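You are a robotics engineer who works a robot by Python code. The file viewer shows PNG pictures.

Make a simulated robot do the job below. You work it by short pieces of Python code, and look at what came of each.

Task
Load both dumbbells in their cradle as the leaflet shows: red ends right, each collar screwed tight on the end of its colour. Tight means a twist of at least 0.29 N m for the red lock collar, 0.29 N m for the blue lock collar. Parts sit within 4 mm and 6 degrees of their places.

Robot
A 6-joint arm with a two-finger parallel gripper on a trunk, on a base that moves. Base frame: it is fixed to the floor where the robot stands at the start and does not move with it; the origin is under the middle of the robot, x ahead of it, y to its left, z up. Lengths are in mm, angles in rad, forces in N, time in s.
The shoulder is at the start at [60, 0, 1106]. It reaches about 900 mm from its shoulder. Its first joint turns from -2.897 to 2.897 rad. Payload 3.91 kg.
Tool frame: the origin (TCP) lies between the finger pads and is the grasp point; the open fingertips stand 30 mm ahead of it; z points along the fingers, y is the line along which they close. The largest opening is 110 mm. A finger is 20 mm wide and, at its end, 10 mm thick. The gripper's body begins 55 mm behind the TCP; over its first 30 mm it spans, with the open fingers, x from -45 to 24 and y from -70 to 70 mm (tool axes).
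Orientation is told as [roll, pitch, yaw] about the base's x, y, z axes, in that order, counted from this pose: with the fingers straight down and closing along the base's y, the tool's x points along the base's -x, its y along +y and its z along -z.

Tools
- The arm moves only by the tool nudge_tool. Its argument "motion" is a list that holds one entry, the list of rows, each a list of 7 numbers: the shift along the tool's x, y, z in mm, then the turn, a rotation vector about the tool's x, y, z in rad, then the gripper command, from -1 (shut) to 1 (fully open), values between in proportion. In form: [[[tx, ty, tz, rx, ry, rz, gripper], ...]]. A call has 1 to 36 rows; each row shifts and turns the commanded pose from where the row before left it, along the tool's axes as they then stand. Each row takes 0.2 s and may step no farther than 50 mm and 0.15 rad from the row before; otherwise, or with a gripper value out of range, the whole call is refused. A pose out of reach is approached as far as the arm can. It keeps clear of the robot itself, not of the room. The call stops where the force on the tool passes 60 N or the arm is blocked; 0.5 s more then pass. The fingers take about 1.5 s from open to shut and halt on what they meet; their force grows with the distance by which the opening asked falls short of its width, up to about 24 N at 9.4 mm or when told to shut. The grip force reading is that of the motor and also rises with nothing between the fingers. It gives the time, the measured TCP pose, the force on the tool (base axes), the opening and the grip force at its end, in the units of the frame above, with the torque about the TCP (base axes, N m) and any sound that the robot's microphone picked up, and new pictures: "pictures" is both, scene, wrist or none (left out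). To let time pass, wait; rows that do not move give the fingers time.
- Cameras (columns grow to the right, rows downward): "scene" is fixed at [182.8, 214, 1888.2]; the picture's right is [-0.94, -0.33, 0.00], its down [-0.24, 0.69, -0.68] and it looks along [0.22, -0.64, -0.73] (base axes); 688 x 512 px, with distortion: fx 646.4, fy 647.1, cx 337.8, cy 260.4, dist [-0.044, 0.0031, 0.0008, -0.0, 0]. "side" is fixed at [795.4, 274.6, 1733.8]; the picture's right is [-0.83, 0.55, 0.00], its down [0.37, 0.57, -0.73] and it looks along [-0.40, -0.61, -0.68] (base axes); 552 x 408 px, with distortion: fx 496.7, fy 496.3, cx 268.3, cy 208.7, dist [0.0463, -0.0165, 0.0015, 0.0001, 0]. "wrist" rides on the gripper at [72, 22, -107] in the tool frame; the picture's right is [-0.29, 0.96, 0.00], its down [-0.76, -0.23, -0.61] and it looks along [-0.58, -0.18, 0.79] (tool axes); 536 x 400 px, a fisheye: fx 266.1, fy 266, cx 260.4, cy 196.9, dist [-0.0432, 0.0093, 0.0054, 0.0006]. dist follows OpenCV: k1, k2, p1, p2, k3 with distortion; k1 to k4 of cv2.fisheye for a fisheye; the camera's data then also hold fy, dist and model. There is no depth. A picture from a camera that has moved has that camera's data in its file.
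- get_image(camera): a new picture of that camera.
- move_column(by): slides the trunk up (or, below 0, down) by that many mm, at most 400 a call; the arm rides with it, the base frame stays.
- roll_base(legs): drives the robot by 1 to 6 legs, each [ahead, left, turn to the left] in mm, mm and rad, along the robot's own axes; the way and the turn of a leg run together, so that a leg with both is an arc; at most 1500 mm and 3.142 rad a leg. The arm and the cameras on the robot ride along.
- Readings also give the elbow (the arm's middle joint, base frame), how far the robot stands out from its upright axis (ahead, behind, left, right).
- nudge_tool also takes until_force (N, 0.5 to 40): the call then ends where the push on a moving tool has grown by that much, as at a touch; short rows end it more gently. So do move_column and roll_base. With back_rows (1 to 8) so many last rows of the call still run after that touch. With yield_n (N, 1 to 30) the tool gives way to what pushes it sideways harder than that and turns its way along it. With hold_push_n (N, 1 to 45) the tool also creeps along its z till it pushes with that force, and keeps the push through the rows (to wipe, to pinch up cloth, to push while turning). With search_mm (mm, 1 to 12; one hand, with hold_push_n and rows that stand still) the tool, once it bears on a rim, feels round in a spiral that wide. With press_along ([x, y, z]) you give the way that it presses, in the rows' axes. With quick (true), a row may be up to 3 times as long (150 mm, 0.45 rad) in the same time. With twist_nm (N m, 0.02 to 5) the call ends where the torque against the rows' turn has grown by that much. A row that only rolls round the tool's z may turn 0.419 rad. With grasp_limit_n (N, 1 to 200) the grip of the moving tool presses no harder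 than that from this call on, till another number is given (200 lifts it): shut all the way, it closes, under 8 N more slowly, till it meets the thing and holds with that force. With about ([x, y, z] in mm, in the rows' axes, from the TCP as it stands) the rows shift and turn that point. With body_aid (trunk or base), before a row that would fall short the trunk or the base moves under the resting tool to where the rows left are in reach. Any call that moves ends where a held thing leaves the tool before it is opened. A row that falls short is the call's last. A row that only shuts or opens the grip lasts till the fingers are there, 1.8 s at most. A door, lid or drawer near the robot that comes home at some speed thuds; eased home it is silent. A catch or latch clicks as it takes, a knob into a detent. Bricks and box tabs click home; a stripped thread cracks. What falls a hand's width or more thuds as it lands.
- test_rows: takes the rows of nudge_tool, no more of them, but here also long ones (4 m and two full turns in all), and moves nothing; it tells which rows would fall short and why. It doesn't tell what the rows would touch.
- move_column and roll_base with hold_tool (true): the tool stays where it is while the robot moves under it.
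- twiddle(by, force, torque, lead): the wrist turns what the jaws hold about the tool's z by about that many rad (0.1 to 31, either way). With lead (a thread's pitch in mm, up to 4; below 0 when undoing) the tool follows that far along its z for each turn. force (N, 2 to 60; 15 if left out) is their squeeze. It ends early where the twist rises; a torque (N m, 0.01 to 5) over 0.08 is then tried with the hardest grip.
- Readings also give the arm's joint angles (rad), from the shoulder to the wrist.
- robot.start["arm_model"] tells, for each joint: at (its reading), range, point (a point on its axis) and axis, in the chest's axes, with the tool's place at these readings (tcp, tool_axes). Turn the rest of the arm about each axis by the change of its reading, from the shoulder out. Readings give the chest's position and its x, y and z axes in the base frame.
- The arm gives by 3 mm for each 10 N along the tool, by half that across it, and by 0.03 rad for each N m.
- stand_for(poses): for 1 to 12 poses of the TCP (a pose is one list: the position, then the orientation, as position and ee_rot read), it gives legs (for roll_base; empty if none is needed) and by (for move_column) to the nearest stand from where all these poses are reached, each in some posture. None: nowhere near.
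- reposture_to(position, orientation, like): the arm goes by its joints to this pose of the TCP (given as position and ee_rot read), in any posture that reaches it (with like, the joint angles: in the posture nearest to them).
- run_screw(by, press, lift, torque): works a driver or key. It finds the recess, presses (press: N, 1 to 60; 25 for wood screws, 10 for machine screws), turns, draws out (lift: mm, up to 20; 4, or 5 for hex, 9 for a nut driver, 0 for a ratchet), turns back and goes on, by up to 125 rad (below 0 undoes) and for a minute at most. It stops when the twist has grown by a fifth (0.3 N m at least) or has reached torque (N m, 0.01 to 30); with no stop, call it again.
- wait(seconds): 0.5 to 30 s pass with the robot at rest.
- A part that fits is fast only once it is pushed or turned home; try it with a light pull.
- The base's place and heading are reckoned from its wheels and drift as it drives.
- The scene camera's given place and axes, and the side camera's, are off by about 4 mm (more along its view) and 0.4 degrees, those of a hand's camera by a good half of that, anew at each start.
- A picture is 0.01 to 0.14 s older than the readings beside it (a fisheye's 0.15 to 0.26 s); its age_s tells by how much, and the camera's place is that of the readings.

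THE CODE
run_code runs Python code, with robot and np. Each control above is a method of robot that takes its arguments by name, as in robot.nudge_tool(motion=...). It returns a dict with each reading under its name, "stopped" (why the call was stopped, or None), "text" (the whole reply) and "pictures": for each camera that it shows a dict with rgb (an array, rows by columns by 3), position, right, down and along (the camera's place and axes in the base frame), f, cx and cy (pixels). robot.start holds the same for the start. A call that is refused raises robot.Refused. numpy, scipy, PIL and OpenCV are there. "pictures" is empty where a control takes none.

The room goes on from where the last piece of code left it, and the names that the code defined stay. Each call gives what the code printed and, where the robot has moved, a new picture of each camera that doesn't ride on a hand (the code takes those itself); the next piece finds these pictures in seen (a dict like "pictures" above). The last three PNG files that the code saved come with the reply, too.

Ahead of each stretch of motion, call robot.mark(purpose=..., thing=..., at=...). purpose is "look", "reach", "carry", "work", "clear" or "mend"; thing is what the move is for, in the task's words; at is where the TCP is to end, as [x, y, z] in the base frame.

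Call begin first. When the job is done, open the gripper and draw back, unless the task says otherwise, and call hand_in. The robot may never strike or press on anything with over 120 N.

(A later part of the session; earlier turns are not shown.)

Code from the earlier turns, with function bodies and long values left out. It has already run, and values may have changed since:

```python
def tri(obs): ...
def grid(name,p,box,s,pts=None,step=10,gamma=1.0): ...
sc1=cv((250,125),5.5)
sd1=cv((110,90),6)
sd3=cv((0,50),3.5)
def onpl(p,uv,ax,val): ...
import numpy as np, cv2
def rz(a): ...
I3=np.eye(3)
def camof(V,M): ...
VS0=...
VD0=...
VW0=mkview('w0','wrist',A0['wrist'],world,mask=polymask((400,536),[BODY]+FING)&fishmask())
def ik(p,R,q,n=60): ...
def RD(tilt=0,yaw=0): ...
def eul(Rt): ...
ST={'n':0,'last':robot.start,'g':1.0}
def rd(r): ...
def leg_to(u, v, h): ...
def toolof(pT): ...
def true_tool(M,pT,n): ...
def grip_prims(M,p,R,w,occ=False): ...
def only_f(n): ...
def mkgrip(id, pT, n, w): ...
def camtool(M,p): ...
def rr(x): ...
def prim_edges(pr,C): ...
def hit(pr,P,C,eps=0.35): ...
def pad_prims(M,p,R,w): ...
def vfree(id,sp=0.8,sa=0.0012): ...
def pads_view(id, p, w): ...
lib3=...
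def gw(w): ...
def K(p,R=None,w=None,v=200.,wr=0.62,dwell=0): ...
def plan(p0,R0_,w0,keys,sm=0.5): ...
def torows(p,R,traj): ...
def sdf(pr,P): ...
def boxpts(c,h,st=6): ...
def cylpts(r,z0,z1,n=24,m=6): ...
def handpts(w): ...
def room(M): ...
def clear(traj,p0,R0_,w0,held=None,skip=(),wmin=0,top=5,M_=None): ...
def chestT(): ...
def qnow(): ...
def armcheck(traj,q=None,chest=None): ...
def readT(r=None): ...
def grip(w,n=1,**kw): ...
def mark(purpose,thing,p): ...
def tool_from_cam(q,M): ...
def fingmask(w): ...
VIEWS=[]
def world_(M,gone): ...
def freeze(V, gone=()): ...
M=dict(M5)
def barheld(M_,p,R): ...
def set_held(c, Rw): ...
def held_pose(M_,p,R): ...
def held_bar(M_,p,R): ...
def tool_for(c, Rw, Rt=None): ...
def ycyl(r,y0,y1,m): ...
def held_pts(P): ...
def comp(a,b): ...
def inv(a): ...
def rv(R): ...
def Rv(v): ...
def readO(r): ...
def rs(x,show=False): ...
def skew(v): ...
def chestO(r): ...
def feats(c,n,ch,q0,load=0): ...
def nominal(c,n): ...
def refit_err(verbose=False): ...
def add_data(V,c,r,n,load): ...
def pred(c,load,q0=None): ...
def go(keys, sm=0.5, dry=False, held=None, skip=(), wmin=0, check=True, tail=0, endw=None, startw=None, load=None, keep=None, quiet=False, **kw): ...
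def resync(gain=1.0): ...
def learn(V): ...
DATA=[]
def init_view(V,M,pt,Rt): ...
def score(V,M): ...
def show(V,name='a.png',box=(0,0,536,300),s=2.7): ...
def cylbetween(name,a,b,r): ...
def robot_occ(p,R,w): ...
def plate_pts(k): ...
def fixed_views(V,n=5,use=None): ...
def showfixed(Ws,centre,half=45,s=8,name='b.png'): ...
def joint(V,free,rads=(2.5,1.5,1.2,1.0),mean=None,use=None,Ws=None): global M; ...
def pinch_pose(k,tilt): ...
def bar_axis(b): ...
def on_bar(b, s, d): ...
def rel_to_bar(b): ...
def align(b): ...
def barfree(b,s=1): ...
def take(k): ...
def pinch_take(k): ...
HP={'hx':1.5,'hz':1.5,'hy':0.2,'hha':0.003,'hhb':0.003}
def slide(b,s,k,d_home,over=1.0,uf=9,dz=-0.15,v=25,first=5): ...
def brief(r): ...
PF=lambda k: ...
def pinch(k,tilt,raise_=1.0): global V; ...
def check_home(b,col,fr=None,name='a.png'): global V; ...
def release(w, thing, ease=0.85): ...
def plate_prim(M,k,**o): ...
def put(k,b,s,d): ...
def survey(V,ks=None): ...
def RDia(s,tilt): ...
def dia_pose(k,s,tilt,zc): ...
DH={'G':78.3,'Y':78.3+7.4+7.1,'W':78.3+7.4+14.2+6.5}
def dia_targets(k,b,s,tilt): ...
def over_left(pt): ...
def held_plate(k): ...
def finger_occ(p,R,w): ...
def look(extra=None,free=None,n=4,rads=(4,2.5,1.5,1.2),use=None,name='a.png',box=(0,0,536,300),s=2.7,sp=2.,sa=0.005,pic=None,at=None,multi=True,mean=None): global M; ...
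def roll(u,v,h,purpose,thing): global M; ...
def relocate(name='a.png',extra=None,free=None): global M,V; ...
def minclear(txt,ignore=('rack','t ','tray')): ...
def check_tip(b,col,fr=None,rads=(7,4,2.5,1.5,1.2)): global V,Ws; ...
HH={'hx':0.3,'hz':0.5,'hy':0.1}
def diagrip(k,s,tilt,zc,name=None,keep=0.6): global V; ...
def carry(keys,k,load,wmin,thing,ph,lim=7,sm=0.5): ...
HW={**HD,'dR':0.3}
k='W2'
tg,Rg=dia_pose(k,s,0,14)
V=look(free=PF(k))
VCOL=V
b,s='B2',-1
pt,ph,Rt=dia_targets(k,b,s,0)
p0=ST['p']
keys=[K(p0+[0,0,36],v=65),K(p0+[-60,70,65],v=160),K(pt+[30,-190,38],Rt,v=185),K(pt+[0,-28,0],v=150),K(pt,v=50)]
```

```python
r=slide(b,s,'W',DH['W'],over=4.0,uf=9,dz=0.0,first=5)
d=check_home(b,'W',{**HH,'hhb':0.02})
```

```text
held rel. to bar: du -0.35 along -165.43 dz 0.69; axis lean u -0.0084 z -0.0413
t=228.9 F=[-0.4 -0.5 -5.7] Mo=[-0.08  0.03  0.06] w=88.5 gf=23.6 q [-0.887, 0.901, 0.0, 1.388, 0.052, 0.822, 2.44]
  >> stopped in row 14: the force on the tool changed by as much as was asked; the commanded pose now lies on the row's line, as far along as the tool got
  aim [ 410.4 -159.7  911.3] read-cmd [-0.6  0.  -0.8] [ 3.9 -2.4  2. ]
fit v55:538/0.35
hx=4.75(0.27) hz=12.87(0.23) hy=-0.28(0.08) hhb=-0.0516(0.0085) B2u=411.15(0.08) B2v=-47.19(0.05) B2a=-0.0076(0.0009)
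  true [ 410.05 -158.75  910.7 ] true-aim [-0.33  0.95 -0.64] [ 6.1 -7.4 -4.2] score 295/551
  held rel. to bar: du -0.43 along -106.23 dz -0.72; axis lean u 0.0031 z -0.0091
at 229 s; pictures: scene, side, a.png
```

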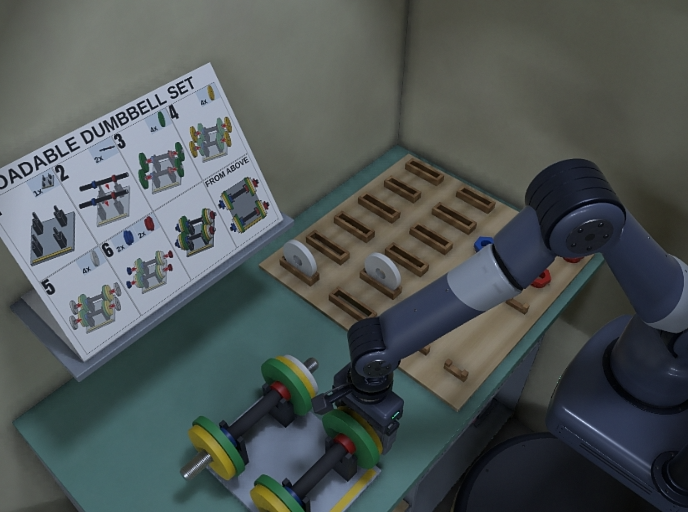

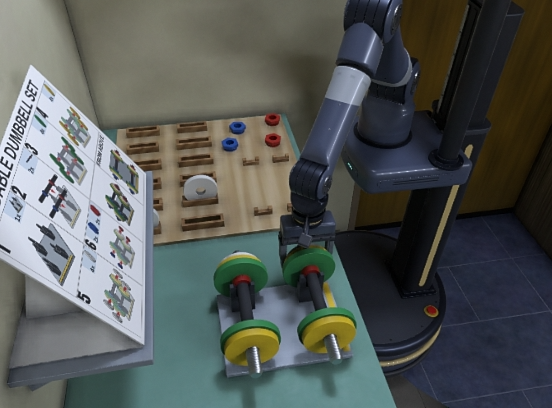

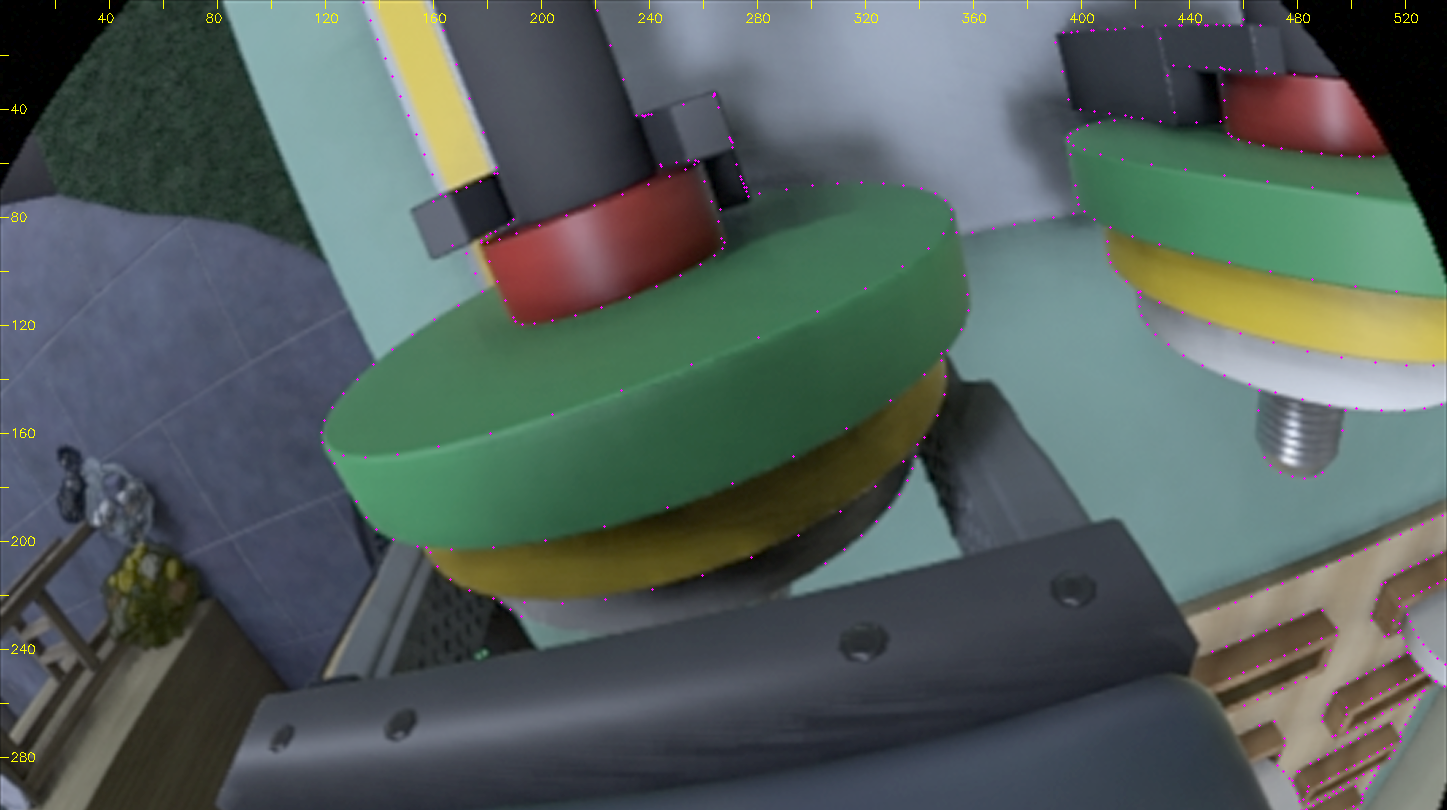

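```python
put('W2',b,s,106.4); M['B2u']=410.95
Wc=camof(VW0,M)
a_=onpl(Wc,(346,53),2,0); print('counter floor front',a_,'back',onpl(Wc,(325,156),2,0))
for uv in [(473,100),(484,101),(440,190),(470,290)]: print(uv,onpl(Wc,uv,1,a_[1]),onpl(Wc,uv,1,a_[1]-15))
def RS(s,roll=0):   # tool along the bar towards the middle, camera up at roll 0
    z=np.array([0,-s,0.]); x=np.array([0,0,1.]); return np.c_[x,np.cross(z,x),z]@rz(roll)
def solve_all(p,R,chest):
    c,Rc_=chest; out=[]
    for q4 in (-1.6,1.6,0,-2.8,2.8):
        for q5 in (-1.2,1.2):
            for q6 in (-2,0,2):
                d=Rc_.T@(p-200*R[:,2]-c); q,e=ik(Rc_.T@(p-c),Rc_.T@R,[-np.arctan2(d[1],d[0]-60),0.9,1.4,q4,q5,q6],n=80)
                if e<0.5 and not any(np.abs(q-o).max()<0.05 for o in out): out.append(q)
    return out
for s_,v0s in ((-1,(-560,-400,-330,-260)),(1,(-50,50,150,250))):
    for v0 in v0s:
        for cz in ((1108,) if s_<0 else (1108,1000)):
            for b_ in ('B2','B1'):
                p=on_bar(b_,s_,200); o=solve_all(p,RS(s_),(np.array([36,v0,cz]),I3))
                print(s_,v0,cz,b_,[x.round(2).tolist() for x in o])
```

```text
counter floor front [351.3 686.7   0. ] back [926.5 701.2   0. ]
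(473, 100) [314.1 686.7 861.9] [313.3 671.7 876.3]
(484, 101) [304.5 686.7 891.8] [304.1 671.7 905. ]
(440, 190) [521.  686.7 875.3] [512.7 671.7 889.2]
(470, 290) [ 587.5  686.7 1090. ] [ 576.8  671.7 1096. ]
-1 -560 1108 B2 [[-0.33, 1.28, 1.8, 1.9, 1.55, 0.06]]
-1 -560 1108 B1 [[-0.23, 1.35, 1.32, -1.37, -1.47, -2.68], [-0.23, 1.35, 1.32, 1.78, 1.47, 0.46]]
-1 -400 1108 B2 [[0.17, 1.28, 1.84, 1.4, 1.57, 0.02]]
-1 -400 1108 B1 [[0.11, 1.34, 1.35, -1.67, -1.62, -2.7], [0.11, 1.34, 1.35, 1.47, 1.62, 0.44]]
-1 -330 1108 B2 [[0.37, 1.28, 1.79, 1.2, 1.6, 0.07]]
-1 -330 1108 B1 [[0.26, 1.35, 1.3, -1.8, -1.69, -2.67], [0.26, 1.35, 1.3, 1.34, 1.69, 0.47]]
-1 -260 1108 B2 [[0.55, 1.28, 1.69, -2.12, -1.66, -3.0], [0.55, 1.28, 1.69, 1.03, 1.66, 0.14]]
-1 -260 1108 B1 [[0.39, 1.38, 1.21, -1.91, -1.77, -2.63], [0.39, 1.38, 1.21, 1.23, 1.77, 0.51]]
1 -50 1108 B2 []
1 -50 1108 B1 []
1 -50 1000 B2 []
1 -50 1000 B1 []
1 50 1108 B2 [[-0.77, 1.32, 1.45, -0.83, 1.83, -0.28], [-0.77, 1.32, 1.45, 2.31, -1.83, 2.87]]
1 50 1108 B1 [[-0.58, 1.47, 0.95, 2.03, -1.95, 2.5], [-0.58, 1.47, 0.95, -1.11, 1.95, -0.64]]
1 50 1000 B2 [[-0.77, 1.04, 1.58, -0.87, 1.93, -0.39], [-0.77, 1.04, 1.58, 2.27, -1.93, 2.75]]
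1 50 1000 B1 [[-0.58, 1.22, 1.09, 1.99, -1.99, 2.4], [-0.58, 1.22, 1.09, -1.15, 1.99, -0.74]]
1 150 1108 B2 [[-0.58, 1.28, 1.66, -1.0, 1.68, -0.17], [-0.58, 1.28, 1.66, 2.14, -1.68, 2.97]]
1 150 1108 B1 [[-0.42, 1.39, 1.17, 1.93, -1.8, 2.6], [-0.42, 1.39, 1.17, -1.21, 1.8, -0.54]]
1 150 1000 B2 [[-0.58, 0.97, 1.8, -1.02, 1.77, -0.31], [-0.58, 0.97, 1.8, 2.12, -1.77, 2.83]]
1 150 1000 B1 [[-0.42, 1.13, 1.3, 1.9, -1.84, 2.48], [-0.42, 1.13, 1.3, -1.24, 1.84, -0.66]]
1 250 1108 B2 [[-0.33, 1.27, 1.8, -1.24, 1.59, -0.07]]
1 250 1108 B1 [[-0.23, 1.35, 1.3, -1.37, 1.68, -0.48], [-0.23, 1.35, 1.3, 1.77, -1.68, 2.67]]
1 250 1000 B2 [[-0.33, 0.94, 1.94, -1.25, 1.65, -0.24], [-0.33, 0.94, 1.94, 1.89, -1.65, 2.9]]
1 250 1000 B1 [[-0.23, 1.09, 1.43, -1.38, 1.7, -0.61], [-0.23, 1.09, 1.43, 1.76, -1.7, 2.53]]
at 229 s; pictures: none, as the robot has not moved
```

```python
Sc=camof(VS0,M); Dc=camof(VD0,M)
print(tri([(Sc,sc1(241,523)),(Dc,sd1(252,487))]))
print(tri([(Sc,sc1(181,520)),(Dc,sd1(215,500))]))
print('shelf left corner',tri([(Sc,(78.5,381)),(Dc,sd3(537,1100))]),tri([(Sc,(78,377.5)),(Dc,sd3(537,1083))]))
k='W3'; s=1
for t_,zc in ((12,17),(14,18)):
    p,R=dia_pose(k,s,t_,zc)
    print(t_,clear([(p,R,102)],p-R[:,2]*100,R,102,top=5),'\n   ',armcheck([(p-R[:,2]*100,R,102),(p,R,102),(p+[0,0,36],R,102),(p+[-60,0,65],R,102)],q=[-0.3,1.2,0.6,0,1,-1.3]))
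k='W3'; tg,Rg=dia_pose(k,s,13,17.5)
p0=ST['p']
keys=[K(p0+[0,-26,6],v=70),K(p0+[30,-110,85],v=180),K((580,-395,1000),RD(0.1,0.1),v=200,wr=0.7),K(tg-Rg[:,2]*100+[-10,-8,0],Rg,v=200,wr=0.7),K(tg-Rg[:,2]*52,v=100)]
_w=ST['w']; ST['w']=102; tr=go(keys,dry=True); ST['w']=_w
```

```text
(array([ 723.61840078, -317.39133609, 1065.01500971]), [array([0. , 0.3]), array([-0.1, -0.2])])
(array([ 734.78689663, -300.75375581, 1072.40980059]), [array([-0. , -0.3]), array([0.2, 0.2])])
shelf left corner (array([ 724.37064931,  143.77833616, 1052.1411683 ]), [array([-0.1,  0.6]), array([-0.4, -0.5])]) (array([ 722.69297414,  142.20565428, 1062.26553272]), [array([-0.1,  0.4]), array([-0.3, -0.3])])
12 fing/rack 5.1@0 fing/W3 6.0@0 body/shelf 6.7@0 body/bracket 20.5@0 fing/tray 20.6@0 
    ikerr 0.0 qmin [-0.3   1.09  0.48 -0.07  1.   -1.27] qmax [-0.28  1.38  0.87 -0.06  1.18 -1.23] maxstep 0.39 arm:{'leaflet': 22, 'shelf': 10, 'bracket': 46}
14 fing/rack 4.2@0 fing/W3 6.0@0 body/shelf 6.7@0 fing/tray 19.6@0 body/leaflet 20.7@0 
    ikerr 0.0 qmin [-0.31  1.07  0.54 -0.08  0.94 -1.26] qmax [-0.28  1.35  0.91 -0.07  1.11 -1.22] maxstep 0.37 arm:{'shelf': 10, 'leaflet': 24, 'bracket': 51}
33 rows; fing/Y4 2.9@0 fing/W2 5.7@1 body/shelf 7.6@31 body/G2 13.3@0 fing/G2 17.1@0 body/Y4 17.4@0 fing/W3 19.5@32
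   ikerr 0.0 qmin [-0.89  0.63  0.6  -0.08  0.81 -1.26] qmax [-0.28  1.25  1.56  0.05  1.1   2.44] maxstep 0.17 arm:{'leaflet': 37, 'shelf': 39}
   every row is in reach
at 229 s; pictures: scene, side
```

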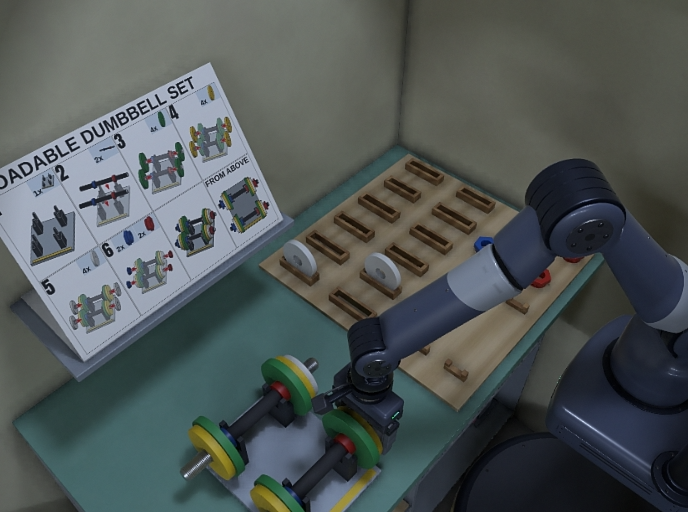

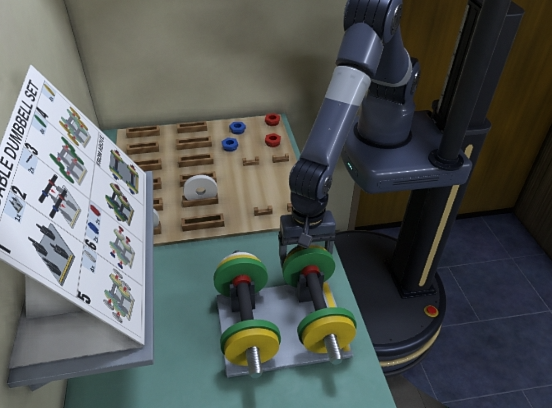

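```python
src=lib3[lib3.index('def room('):lib3.index('def clear(')].replace("(722,-322,1045),(930,140,1072)","(722,-318.5,1049),(930,145,1068)"); exec(src)
release(102,'second white plate')
mark('reach','third white plate',tg)
keys=[K(p0+[0,-26,6],v=70),K(p0+[30,-110,85],v=180,wr=0.7),K((575,-395,1000),RD(0.1,0.3),v=200,wr=0.7),K(tg-Rg[:,2]*95+[-12,-16,0],Rg,v=200,wr=0.7),K(tg-Rg[:,2]*52+[0,-2,0],v=90)]
keys[1]['R']=RD(0,-1.2)
go(keys)
V=look(free=PF(k)); learn(V)
Ws=survey(V,['W2','Y4'])
```

```text
t=229.5 F=[-0.1  0.1 -2. ] Mo=[0.01 0.   0.01] w=102.6 gf=0.1 q [-0.887, 0.901, 0.0, 1.389, 0.051, 0.822, 2.442]
31 rows; fing/Y4 2.8@0 fing/W2 5.7@1 body/G2 13.2@0 body/shelf 14.8@29 fing/G2 17.0@0 body/Y4 17.3@0 fing/W3 19.5@30
t=236.3 F=[ 0.   0.  -0.1] Mo=[-0.02  0.    0.02] w=102.6 gf=0.1 q [-0.291, 1.253, 0.0, 0.585, -0.072, 1.101, -1.248]
  aim [ 766.3 -376.7  937.9] read-cmd [-1.1  1.3 -1. ] [-1.   0.9 -1.6]
fit v56:411/0.39
W3u=782.04(0.15) W3v=-380.19(0.13) W3z=869.91(0.25) W3a=-0.0057(0.0023) W3b=-0.0021(0.0029)
  true [ 765.96 -376.3   938.83] true-aim [-0.3   0.43  0.9 ] [ 1.1  1.6 -5.4] score 211/431
fit v56:399/0.37 v56scene:1414/0.14 v56side:1428/0.16
B1u=562.07(0.05) B1v=-46.19(0.06) B1z=899.01(0.09) B1a=-0.0111(0.0005) B1b=0.0017(0.0006) B2u=410.96(0.05) B2v=-47.13(0.07) B2z=899.13(0.12) B2a=-0.0058(0.0005) B2b=0.0024(0.0007) cu=486.38(0.08) cv=-46.82(0.08) cyaw=0.0009(0.0009) W2d=106.28(0.30) W2a=-0.0024(0.0055) W2b=0.0065(0.0080) Y4d=92.77(0.25) Y4a=0.0005(0.0045) Y4b=-0.0007(0.0063)
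  true [ 765.9  -376.33  938.92] shift [-0.06 -0.03  0.09]
at 236 s; pictures: scene, side, a.png
```

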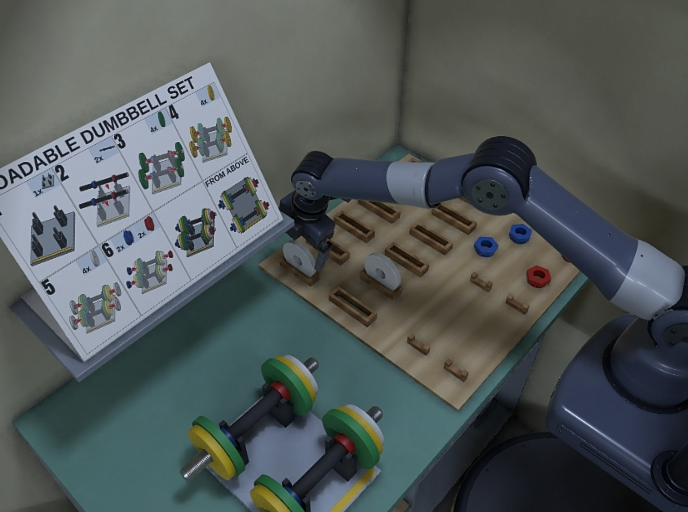

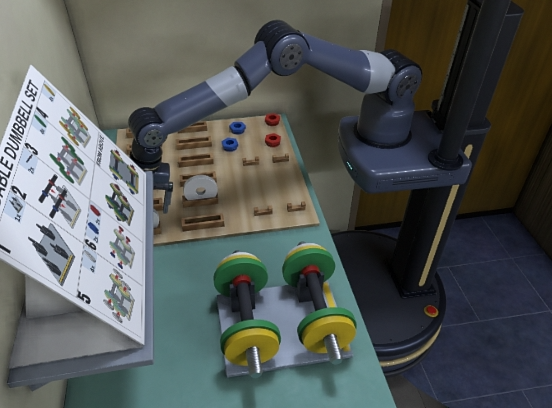

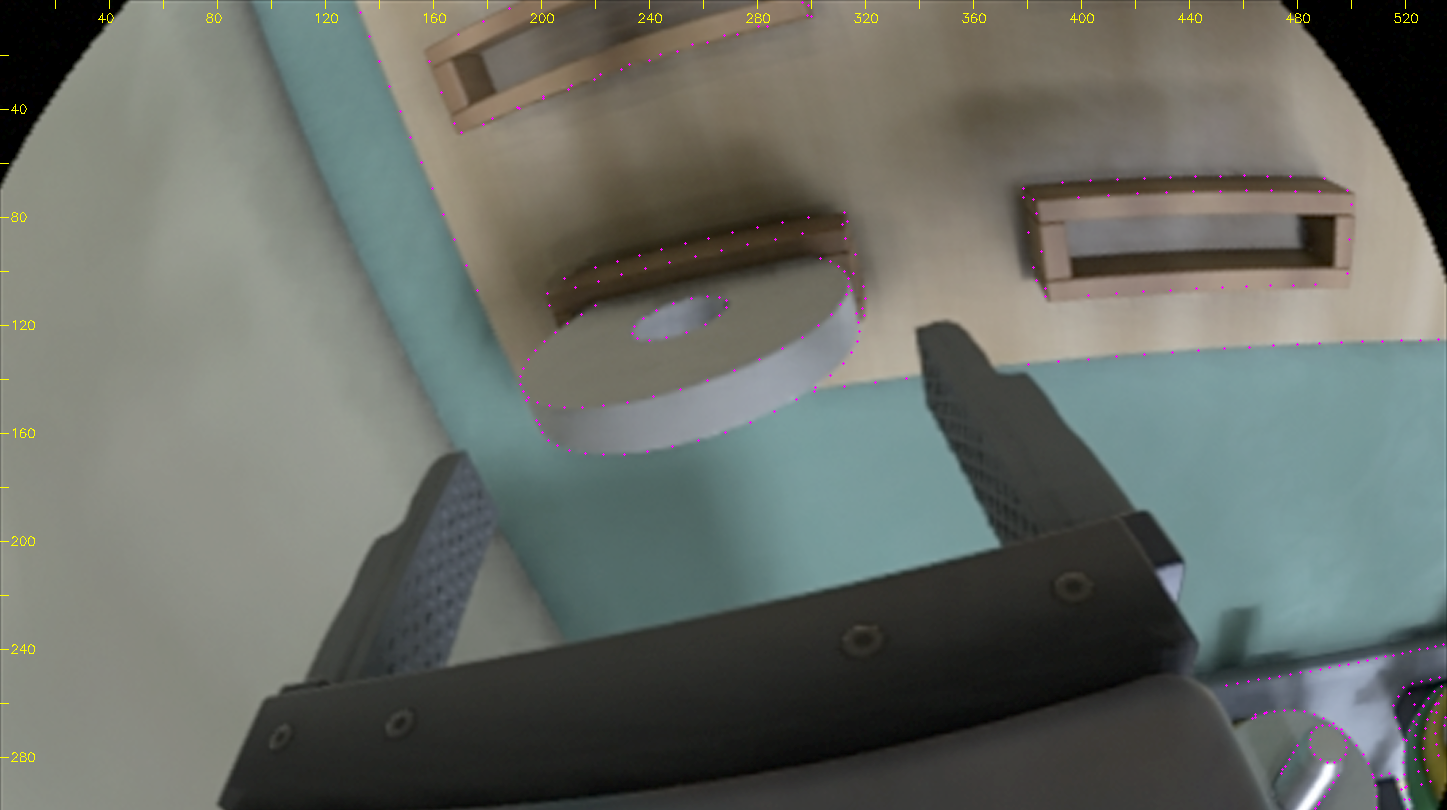

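```python
import inspect
k='W3'; s=1
print([round(M[k+c],2) for c in 'uvzab'])
diagrip('W3',1,13,17.5,name='a.png',keep=0.8)
print(ST['p'], [round(M[k+c],3) for c in 'uvzab'])
print(held_pose(M,ST['p'],ST['R']))
```

```text
[np.float64(782.04), np.float64(-380.19), np.float64(869.91), np.float64(-0.01), np.float64(-0.0)]
7 rows; fing/rack 4.4@6 fing/W3 5.9@5 body/shelf 16.6@0 fing/tray 19.8@6 body/bracket 22.2@6 body/leaflet 25.7@0 body/W3 27.5@6
t=239.0 F=[1.9 0.5 0.8] Mo=[-0.    0.16  0.  ] w=89.0 gf=23.7 q [-0.286, 1.377, 0.0, 0.49, -0.063, 1.079, -1.265]
  aim [ 778.1 -375.6  887. ] read-cmd [-0.6  1.3 -0.5] [2.8 8.6 3.7]
fit v57:279/0.40
W3u=782.03(0.14) W3v=-380.70(0.11) W3z=870.14(0.17) W3a=0.0006(0.0021) W3b=-0.0052(0.0025)
  true [ 777.88 -375.33  887.6 ] true-aim [-0.23  0.24  0.64] [2.5 7.8 5.2] score 137/296
in hand [ 5.43 -0.24 17.93]
[ 777.87590008 -375.33484473  887.60237417] [np.float64(782.031), np.float64(-380.699), np.float64(870.143), np.float64(0.001), np.float64(-0.005)]
(array([ 782.03129347, -380.69903135,  870.1433562 ]), array([[ 9.99999816e-01, -6.06766016e-04, -3.17309538e-06],
       [ 6.06774313e-04,  9.99986142e-01,  5.22944813e-03],
       [-1.55413789e-16, -5.22944910e-03,  9.99986326e-01]]))
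at 239 s; pictures: scene, side, a.png
```

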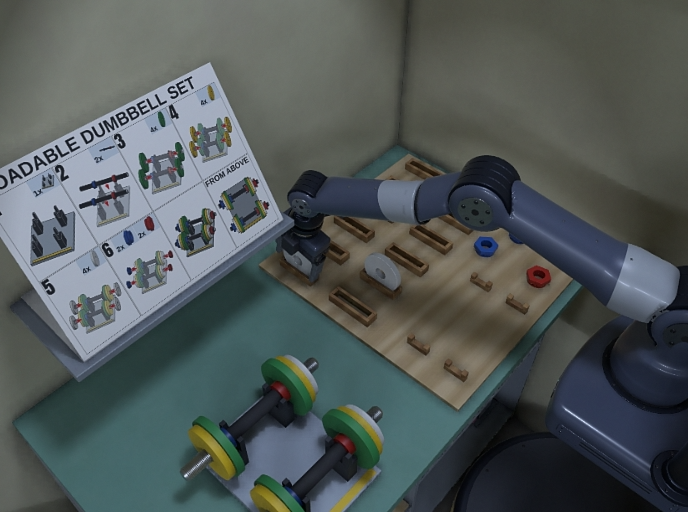

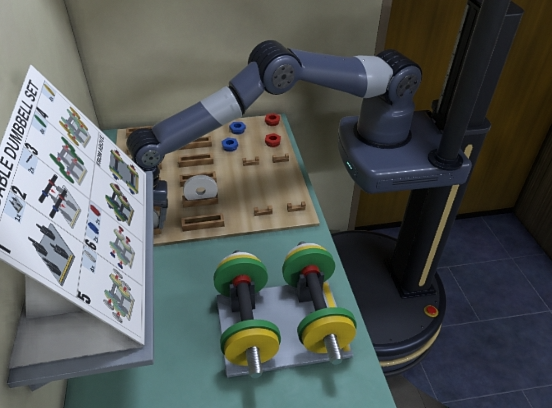

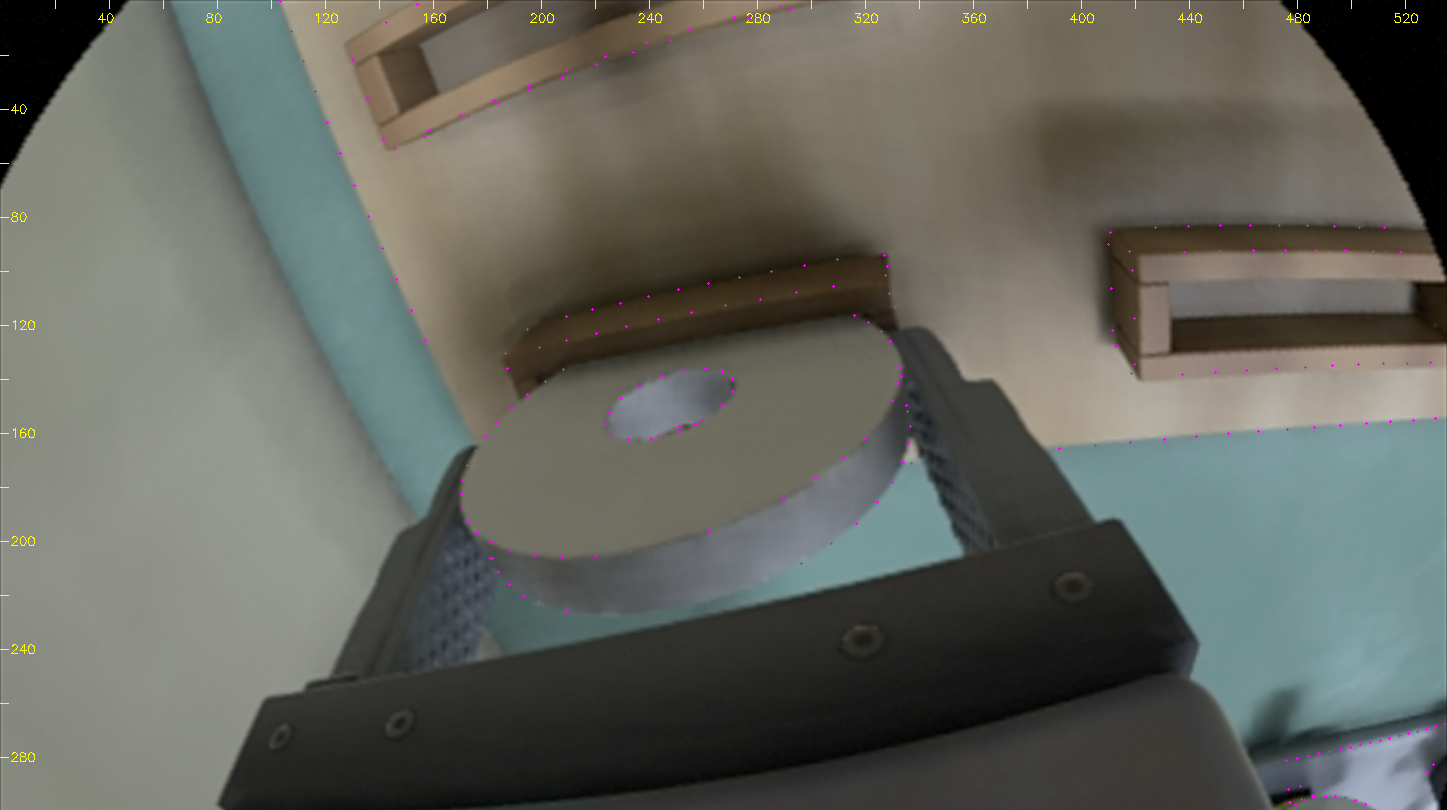

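```python
M['dR']=0.1; M['drh']=-0.2
p0=ST['p'].copy(); R0=ST['R'].copy()
pt,ph,Rt=dia_targets(k,'B1',1,10); print(pt,ph)
keys=[K(p0+[0,0,36],v=65),K(p0+[-60,0,62],v=150),K((600,-378,1030),Rt,v=185),K((560,-378,1050),Rt,v=150)]
tr=plan(ST['p'],ST['R'],ST['w'],keys,0.7); hp=held_pts(plate_pts('W'))
print(len(tr),clear(tr[2:],*tr[1][:2],ST['w'],hp,(),90,top=12)); print(armcheck(tr))
go(keys,sm=0.7,dry=True,load=5,held=hp,wmin=90)
for t in tr: print(t[0].round(0))
```

```text
[560.58861745 124.15040785 916.95957395] [559.93912944  65.48067487 916.85822079]
14 body/shelf 11.4@4 fing/rack 21.2@0 body/bracket 22.2@0 held/rack 27.3@3 body/leaflet 31.0@3 fing/tray 38.6@0 fing/bracket 41.2@0 fing/shelf 45.8@5 fing/table 46.6@0 held/bracket 54.7@2 fing/leaflet 57.4@3
ikerr 0.0 qmin [-0.39  0.59  0.51 -0.07  0.95 -1.27] qmax [-0.28  1.36  1.44 -0.06  1.09 -1.13] maxstep 0.14 arm:{'shelf': 17, 'leaflet': 24, 'bracket': 50}
14 rows; held/rack 4.6@3 fing/rack 7.1@0 body/shelf 11.4@6 body/bracket 21.9@1 held/tray 23.2@3 fing/tray 24.2@0 body/leaflet 31.0@5
   ikerr 0.0 qmin [-0.39  0.59  0.51 -0.07  0.95 -1.27] qmax [-0.28  1.36  1.44 -0.06  1.09 -1.13] maxstep 0.14 arm:{'shelf': 17, 'leaflet': 24, 'bracket': 50}
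   every row is in reach
[ 778. -375.  890.]
[ 778. -375.  895.]
[ 778. -375.  904.]
[ 772. -375.  916.]
[ 759. -375.  928.]
[ 738. -375.  942.]
[ 711. -376.  957.]
[ 681. -376.  975.]
[ 652. -377.  995.]
[ 622. -377. 1014.]
[ 595. -378. 1031.]
[ 576. -378. 1042.]
[ 564. -378. 1048.]
[ 560. -378. 1050.]
at 239 s; pictures: scene, side
```

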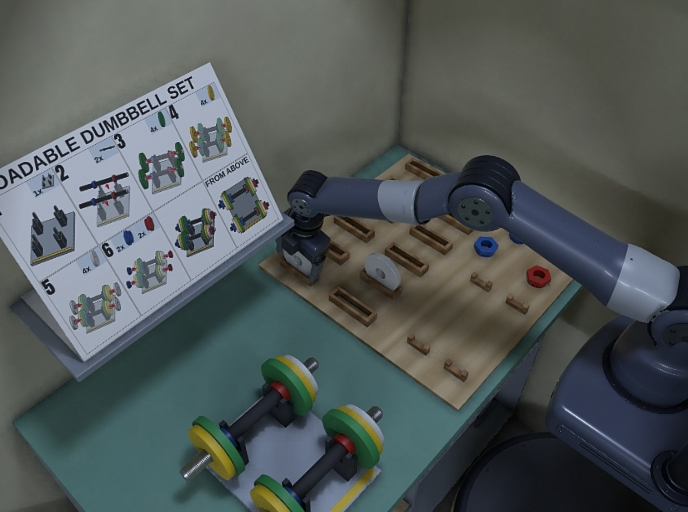

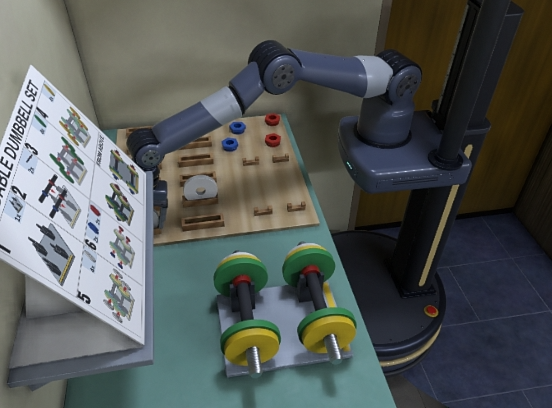

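```python
mark('carry','third white plate',ph)
keys=[K(p0+[0,0,38],v=65),K(p0+[-60,0,62],v=150),K((600,-378,1030),Rt,v=185),K((560,-378,1050),Rt,v=150)]
r=go(keys,sm=0.7,check=False,load=5); assert not r['stopped']
r=roll(50,-285,0,'carry','third white plate')
relocate(extra=held_plate('W'),free=HW)
print(HW,HH,HP)
```

```text
t=242.4 F=[-0.5 -0.4 -5.9] Mo=[0.04 0.02 0.04] w=89.0 gf=23.8 q [-0.401, 0.606, 0.0, 1.436, -0.07, 0.946, -1.126]
  aim [ 560. -378. 1050.] read-cmd [ 0.4  1.9 -2.3] [-105.5 -185.2 1578.3]
leg [-4.35000e-01  2.75331e+02  4.00000e-03]
t=244.7 F=[ 0.2  0.4 -5.3] Mo=[0.05 0.02 0.01] w=89.0 gf=23.9 q [-0.428, 0.586, 0.0, 1.459, -0.087, 0.939, -1.093]
odo [-59.6, -270.9, -0.396] base [  49.  -280.8    0. ] chest [  43.1 -290.4 1109.1] [-0.0091, -0.0037, 1.0]
fit v58:208/0.31
hx=5.53(0.24) hz=17.85(0.50) hy=-0.13(0.10) hha=0.0041(0.0015) hhb=0.0075(0.0013) dR=0.16(0.19)
  true [ 564.23  -95.98 1059.21] true-aim [ 5.89  3.23 10.91] [-13.1  13.2  -5.1] score 107/232
  pred-true [-0.01 -0.09 -8.76]
{'hx': 0.7, 'hz': 3, 'hy': 0.3, 'hha': 0.01, 'hhb': 0.03, 'dR': 0.3} {'hx': 0.3, 'hz': 0.5, 'hy': 0.1} {'hx': 1.5, 'hz': 1.5, 'hy': 0.2, 'hha': 0.003, 'hhb': 0.003}
at 245 s; pictures: scene, side, a.png
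```

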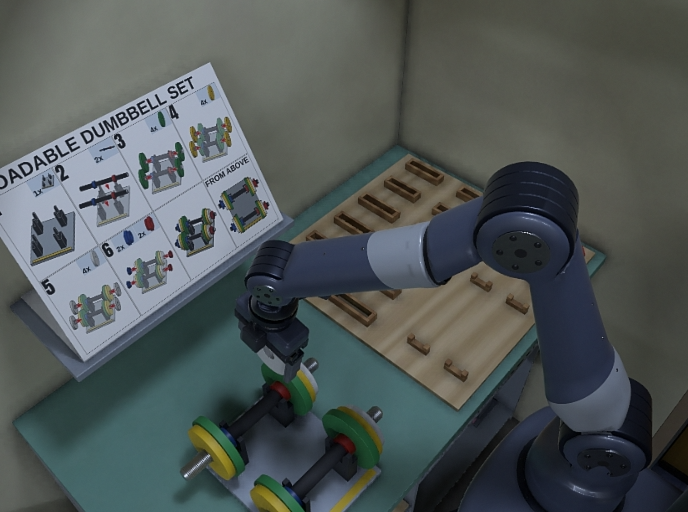

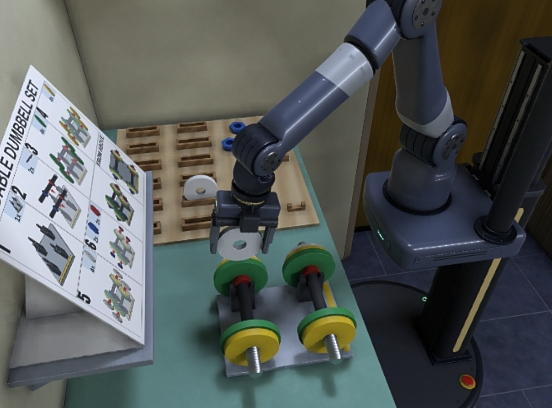

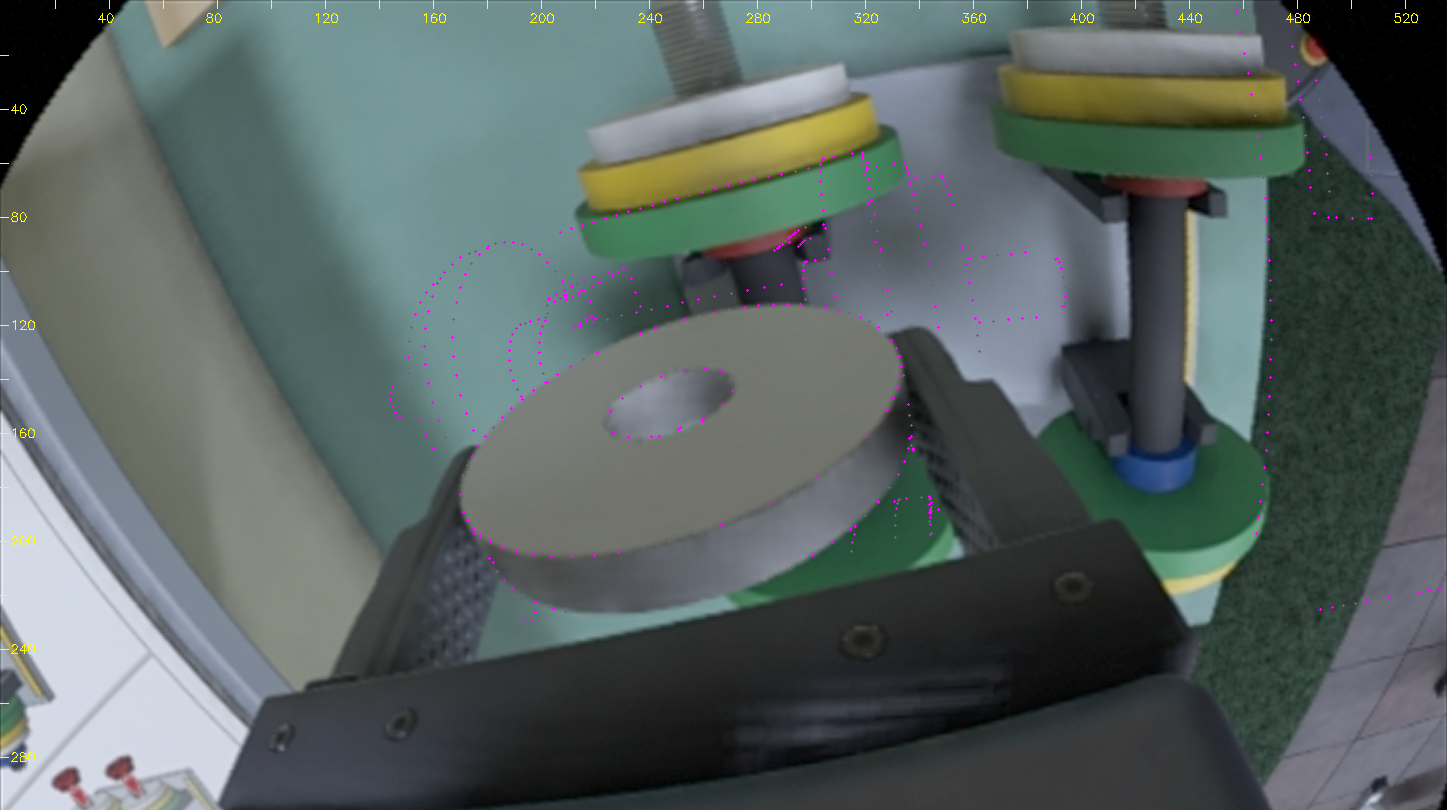

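```python
import dis
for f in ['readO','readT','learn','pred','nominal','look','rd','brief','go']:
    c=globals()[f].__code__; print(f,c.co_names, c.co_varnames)
users=[n for n,f in globals().items() if hasattr(f,'__code__') and ('R0' in f.__code__.co_names or 'p0' in f.__code__.co_names)]
print(users)
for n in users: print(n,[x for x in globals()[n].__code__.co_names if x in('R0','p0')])
dis.dis(learn)
```

```text
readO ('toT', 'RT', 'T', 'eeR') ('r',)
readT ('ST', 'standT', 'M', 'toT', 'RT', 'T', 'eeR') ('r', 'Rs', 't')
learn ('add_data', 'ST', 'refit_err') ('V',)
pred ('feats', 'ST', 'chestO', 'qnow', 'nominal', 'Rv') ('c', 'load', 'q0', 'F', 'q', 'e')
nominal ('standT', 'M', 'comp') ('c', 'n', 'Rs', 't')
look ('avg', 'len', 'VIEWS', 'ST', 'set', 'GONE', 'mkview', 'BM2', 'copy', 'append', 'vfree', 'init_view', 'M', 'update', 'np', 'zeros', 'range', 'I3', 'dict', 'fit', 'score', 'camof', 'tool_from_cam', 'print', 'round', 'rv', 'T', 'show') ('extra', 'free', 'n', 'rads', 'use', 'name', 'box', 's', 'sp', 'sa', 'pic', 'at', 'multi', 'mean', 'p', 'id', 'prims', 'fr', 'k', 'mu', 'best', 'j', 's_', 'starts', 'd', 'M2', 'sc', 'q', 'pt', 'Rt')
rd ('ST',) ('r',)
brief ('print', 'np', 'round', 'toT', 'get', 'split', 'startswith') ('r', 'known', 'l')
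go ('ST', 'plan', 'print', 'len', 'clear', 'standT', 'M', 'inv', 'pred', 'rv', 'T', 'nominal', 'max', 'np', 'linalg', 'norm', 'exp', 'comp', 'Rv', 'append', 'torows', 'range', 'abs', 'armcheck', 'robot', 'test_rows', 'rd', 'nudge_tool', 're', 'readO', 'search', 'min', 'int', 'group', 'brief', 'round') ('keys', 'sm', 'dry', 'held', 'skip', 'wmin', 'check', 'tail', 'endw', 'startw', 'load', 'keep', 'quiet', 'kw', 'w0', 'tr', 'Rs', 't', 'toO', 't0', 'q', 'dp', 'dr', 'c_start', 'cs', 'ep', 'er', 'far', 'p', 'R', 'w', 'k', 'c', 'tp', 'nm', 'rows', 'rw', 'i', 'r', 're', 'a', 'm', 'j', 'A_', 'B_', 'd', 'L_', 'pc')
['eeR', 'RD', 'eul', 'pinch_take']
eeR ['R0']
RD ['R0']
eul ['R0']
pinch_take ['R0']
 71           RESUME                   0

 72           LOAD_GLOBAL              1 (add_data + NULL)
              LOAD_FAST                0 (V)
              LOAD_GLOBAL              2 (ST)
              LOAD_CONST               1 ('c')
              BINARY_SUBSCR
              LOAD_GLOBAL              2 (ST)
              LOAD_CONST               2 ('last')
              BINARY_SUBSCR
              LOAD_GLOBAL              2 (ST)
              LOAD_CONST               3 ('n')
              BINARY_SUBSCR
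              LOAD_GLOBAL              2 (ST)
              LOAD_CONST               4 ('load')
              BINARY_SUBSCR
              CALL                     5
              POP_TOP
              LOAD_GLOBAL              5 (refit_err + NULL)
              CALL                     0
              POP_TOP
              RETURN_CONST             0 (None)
at 245 s; pictures: none, as the robot has not moved
```

```python
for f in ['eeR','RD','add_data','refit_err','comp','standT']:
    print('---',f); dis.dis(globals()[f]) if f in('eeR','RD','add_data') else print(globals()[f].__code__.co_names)
```

```text
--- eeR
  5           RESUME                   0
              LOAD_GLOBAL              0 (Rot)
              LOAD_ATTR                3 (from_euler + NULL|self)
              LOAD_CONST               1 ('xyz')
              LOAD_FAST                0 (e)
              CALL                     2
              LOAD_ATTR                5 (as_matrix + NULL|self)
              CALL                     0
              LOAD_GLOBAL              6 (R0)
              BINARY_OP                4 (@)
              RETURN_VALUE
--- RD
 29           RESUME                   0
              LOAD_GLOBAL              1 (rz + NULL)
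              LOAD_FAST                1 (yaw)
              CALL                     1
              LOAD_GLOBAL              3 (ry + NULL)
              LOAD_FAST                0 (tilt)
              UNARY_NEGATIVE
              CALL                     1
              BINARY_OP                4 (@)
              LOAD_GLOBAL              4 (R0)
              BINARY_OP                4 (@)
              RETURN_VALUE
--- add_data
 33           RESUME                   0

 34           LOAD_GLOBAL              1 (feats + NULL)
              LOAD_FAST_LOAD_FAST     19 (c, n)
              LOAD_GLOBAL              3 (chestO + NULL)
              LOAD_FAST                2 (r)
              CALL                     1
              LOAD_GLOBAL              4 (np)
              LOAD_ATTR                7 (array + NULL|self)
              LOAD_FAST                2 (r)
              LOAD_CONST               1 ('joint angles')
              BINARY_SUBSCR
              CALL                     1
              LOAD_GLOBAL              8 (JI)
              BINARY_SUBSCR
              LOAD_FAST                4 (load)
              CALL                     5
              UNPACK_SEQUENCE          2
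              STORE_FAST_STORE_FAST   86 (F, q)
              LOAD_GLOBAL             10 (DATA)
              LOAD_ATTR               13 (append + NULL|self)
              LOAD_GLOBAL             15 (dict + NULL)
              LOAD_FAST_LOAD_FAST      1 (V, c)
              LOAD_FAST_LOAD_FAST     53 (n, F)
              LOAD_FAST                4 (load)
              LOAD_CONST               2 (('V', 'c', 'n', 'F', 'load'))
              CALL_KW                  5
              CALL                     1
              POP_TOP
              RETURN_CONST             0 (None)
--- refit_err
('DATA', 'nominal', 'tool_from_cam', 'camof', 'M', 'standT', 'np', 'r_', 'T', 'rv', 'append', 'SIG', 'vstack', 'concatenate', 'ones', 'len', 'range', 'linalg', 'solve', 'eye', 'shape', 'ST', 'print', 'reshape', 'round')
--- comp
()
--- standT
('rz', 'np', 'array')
at 245 s; pictures: none, as the robot has not moved
```

```python
R0=np.diag([-1.,1,-1])
DATA.pop(); refit_err()
print(len(VIEWS),[ (k_,round(M[k_],3)) for k_ in M if k_.startswith('O')])
r=ST['last']; ST['c']=readO(r); ST['p'],ST['R']=nominal(ST['c'],ST['n'])
print(ST['p'],ST['R'].round(3)); ST['p'],ST['R']=pred(ST['c'],5)[0]; print(ST['p'],ST['R'].round(3))
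V=look(rads=(9,5,2.5,1.5,1.2),sp=6,sa=0.01,name='a.png',extra=held_plate('W'),free=HW)
```

```text
59 [('O0u', 0.0), ('O0v', 0.0), ('O0a', 0.0), ('O0z', 0.0), ('O1u', np.float64(-3.593)), ('O1v', np.float64(-11.207)), ('O1a', np.float64(-0.006)), ('O1z', 0), ('O2u', np.float64(-3.593)), ('O2v', np.float64(-11.207)), ('O2a', np.float64(-0.006)), ('O2z', 0), ('O3u', np.float64(-3.593)), ('O3v', np.float64(-11.207)), ('O3a', np.float64(-0.006)), ('O3z', 0)]
[ 558.44887793  -96.97271345 1051.7       ] [[ 0.001 -0.983  0.182]
 [-1.     0.001  0.009]
 [-0.009 -0.182 -0.983]]
[ 560.45424279  -97.17193092 1049.4921126 ] [[ 0.003 -0.984  0.181]
 [-1.    -0.001  0.01 ]
 [-0.01  -0.181 -0.983]]
fit v59:716/0.29
hx=5.56(0.24) hz=17.80(0.49) hy=-0.11(0.10) hha=0.0039(0.0015) hhb=0.0076(0.0013) dR=0.14(0.19)
  true [ 558.86  -97.35 1049.17] true-aim [-1.59 -0.17 -0.32] [ 3.4  0.2 -3.8] score 430/745
at 245 s; pictures: a.png
```

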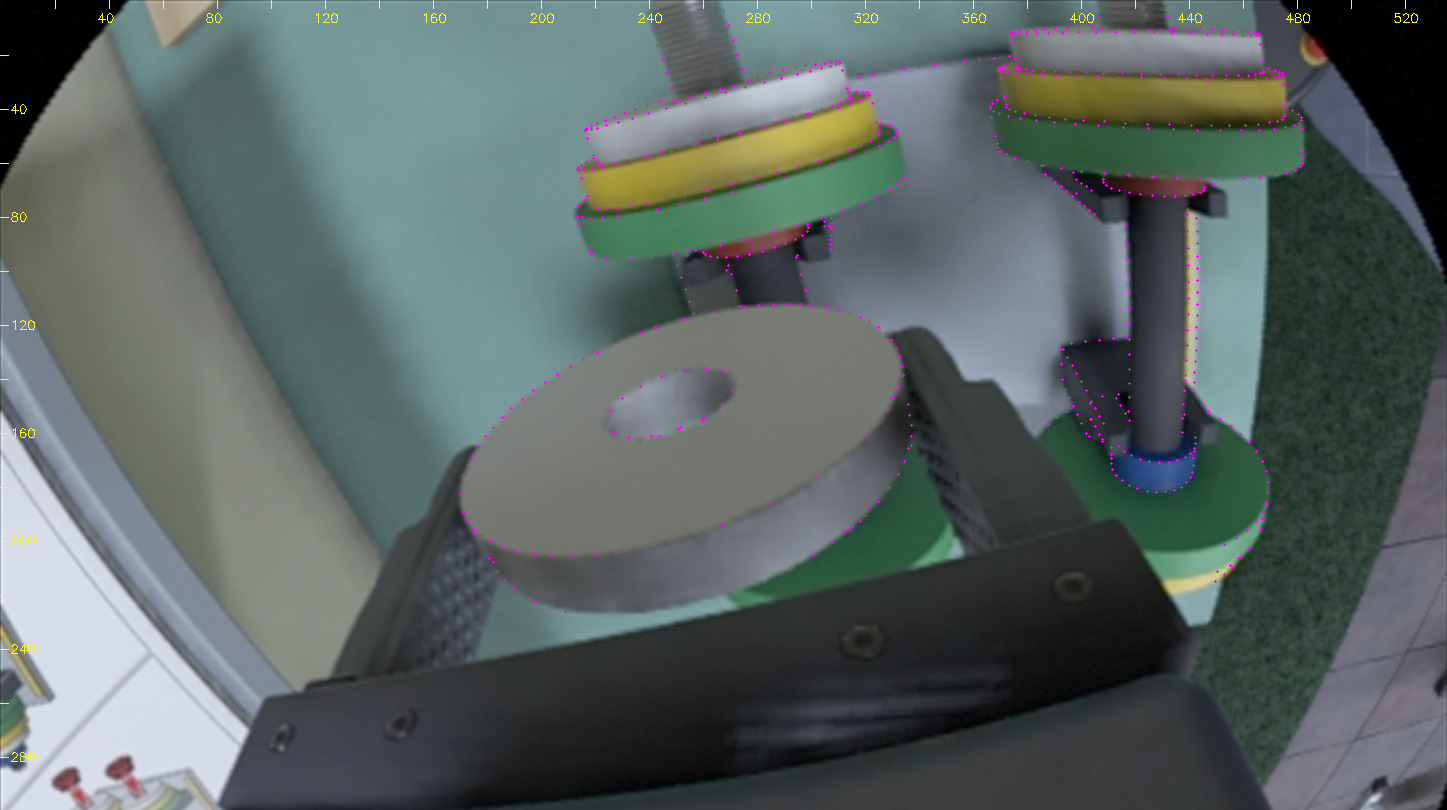

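```python
learn(V); print('  pred-true',(pred(ST['c'],ST['load'])[0][0]-ST['p']).round(2))
b='B1'; s=1
pt,ph,Rt=dia_targets(k,b,s,10); print(pt,ph)
keys=[K(pt+[-3,-45,138],Rt,v=185),K(pt+[0,22,75],v=160),K(pt+[0,20,0],v=120),K(pt,v=45)]
r=carry(keys,k,5,90,'third white plate',ph,sm=0.7)
check_tip(b,'W',HW)
```

```text
pred-true [ 0.04 -0.03  0.09]
[560.75484712 124.42915069 916.81398552] [560.10535911  65.75941771 916.71263236]
17 held/B1t 8.8@14 held/B1e 11.2@14 held/G4 29.8@4 held/Y1 31.8@4 fing/B1e 35.1@14 fing/B1t 36.7@14 held/table 38.1@12 body/Y1 50.3@14 body/G4 56.9@14 fing/Y1 60.4@14 body/B1e 60.4@14 fing/G4 62.7@4
ikerr 0.0 qmin [-0.79  0.58  0.88 -0.15  0.95 -1.09] qmax [-0.43  1.11  1.45 -0.08  1.15 -0.7 ] maxstep 0.09 arm:{}
t=249.4 F=[ 0.4  0.1 -4.8] Mo=[-0.01  0.04 -0.01] w=89.0 gf=23.9 q [-0.771, 1.091, 0.0, 0.977, -0.147, 0.963, -0.705]
  aim [560.8 124.4 916.8] read-cmd [-2.   2.1  1.2] [ 3.4  4.3 -0.1]
fit v60:219/0.27
hx=5.16(0.27) hz=18.36(0.55) hy=-0.35(0.12) hha=0.0029(0.0016) hhb=0.0050(0.0016) dR=0.32(0.20) B1u=562.35(0.38) B1v=-46.28(0.18) B1z=898.90(0.28) B1a=-0.0156(0.0015) B1b=0.0019(0.0010)
  true [561.39 124.17 917.87] true-aim [ 0.64 -0.26  1.05] [-6.3 -4.1 -7.9] score 128/229
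  held rel. to bar: du -0.02 along 165.17 dz 0.67; axis lean u 0.0043 z -0.0090
fit v60:214/0.28 v60scene:1100/0.13 v60side:1173/0.17
hx=5.11(0.07) hz=18.40(0.15) hy=-0.33(0.05) hha=0.0019(0.0016) hhb=0.0063(0.0016) dR=0.37(0.06) B1u=562.07(0.08) B1v=-46.17(0.09) B1z=898.90(0.15) B1a=-0.0125(0.0007) B1b=0.0022(0.0007)
  true [561.7  124.23 917.36] shift [ 0.31  0.06 -0.51]
  held rel. to bar: du 0.99 along 165.19 dz 0.06; axis lean u 0.0070 z -0.0076
at 249 s; pictures: scene, side, a.png, b.png
```

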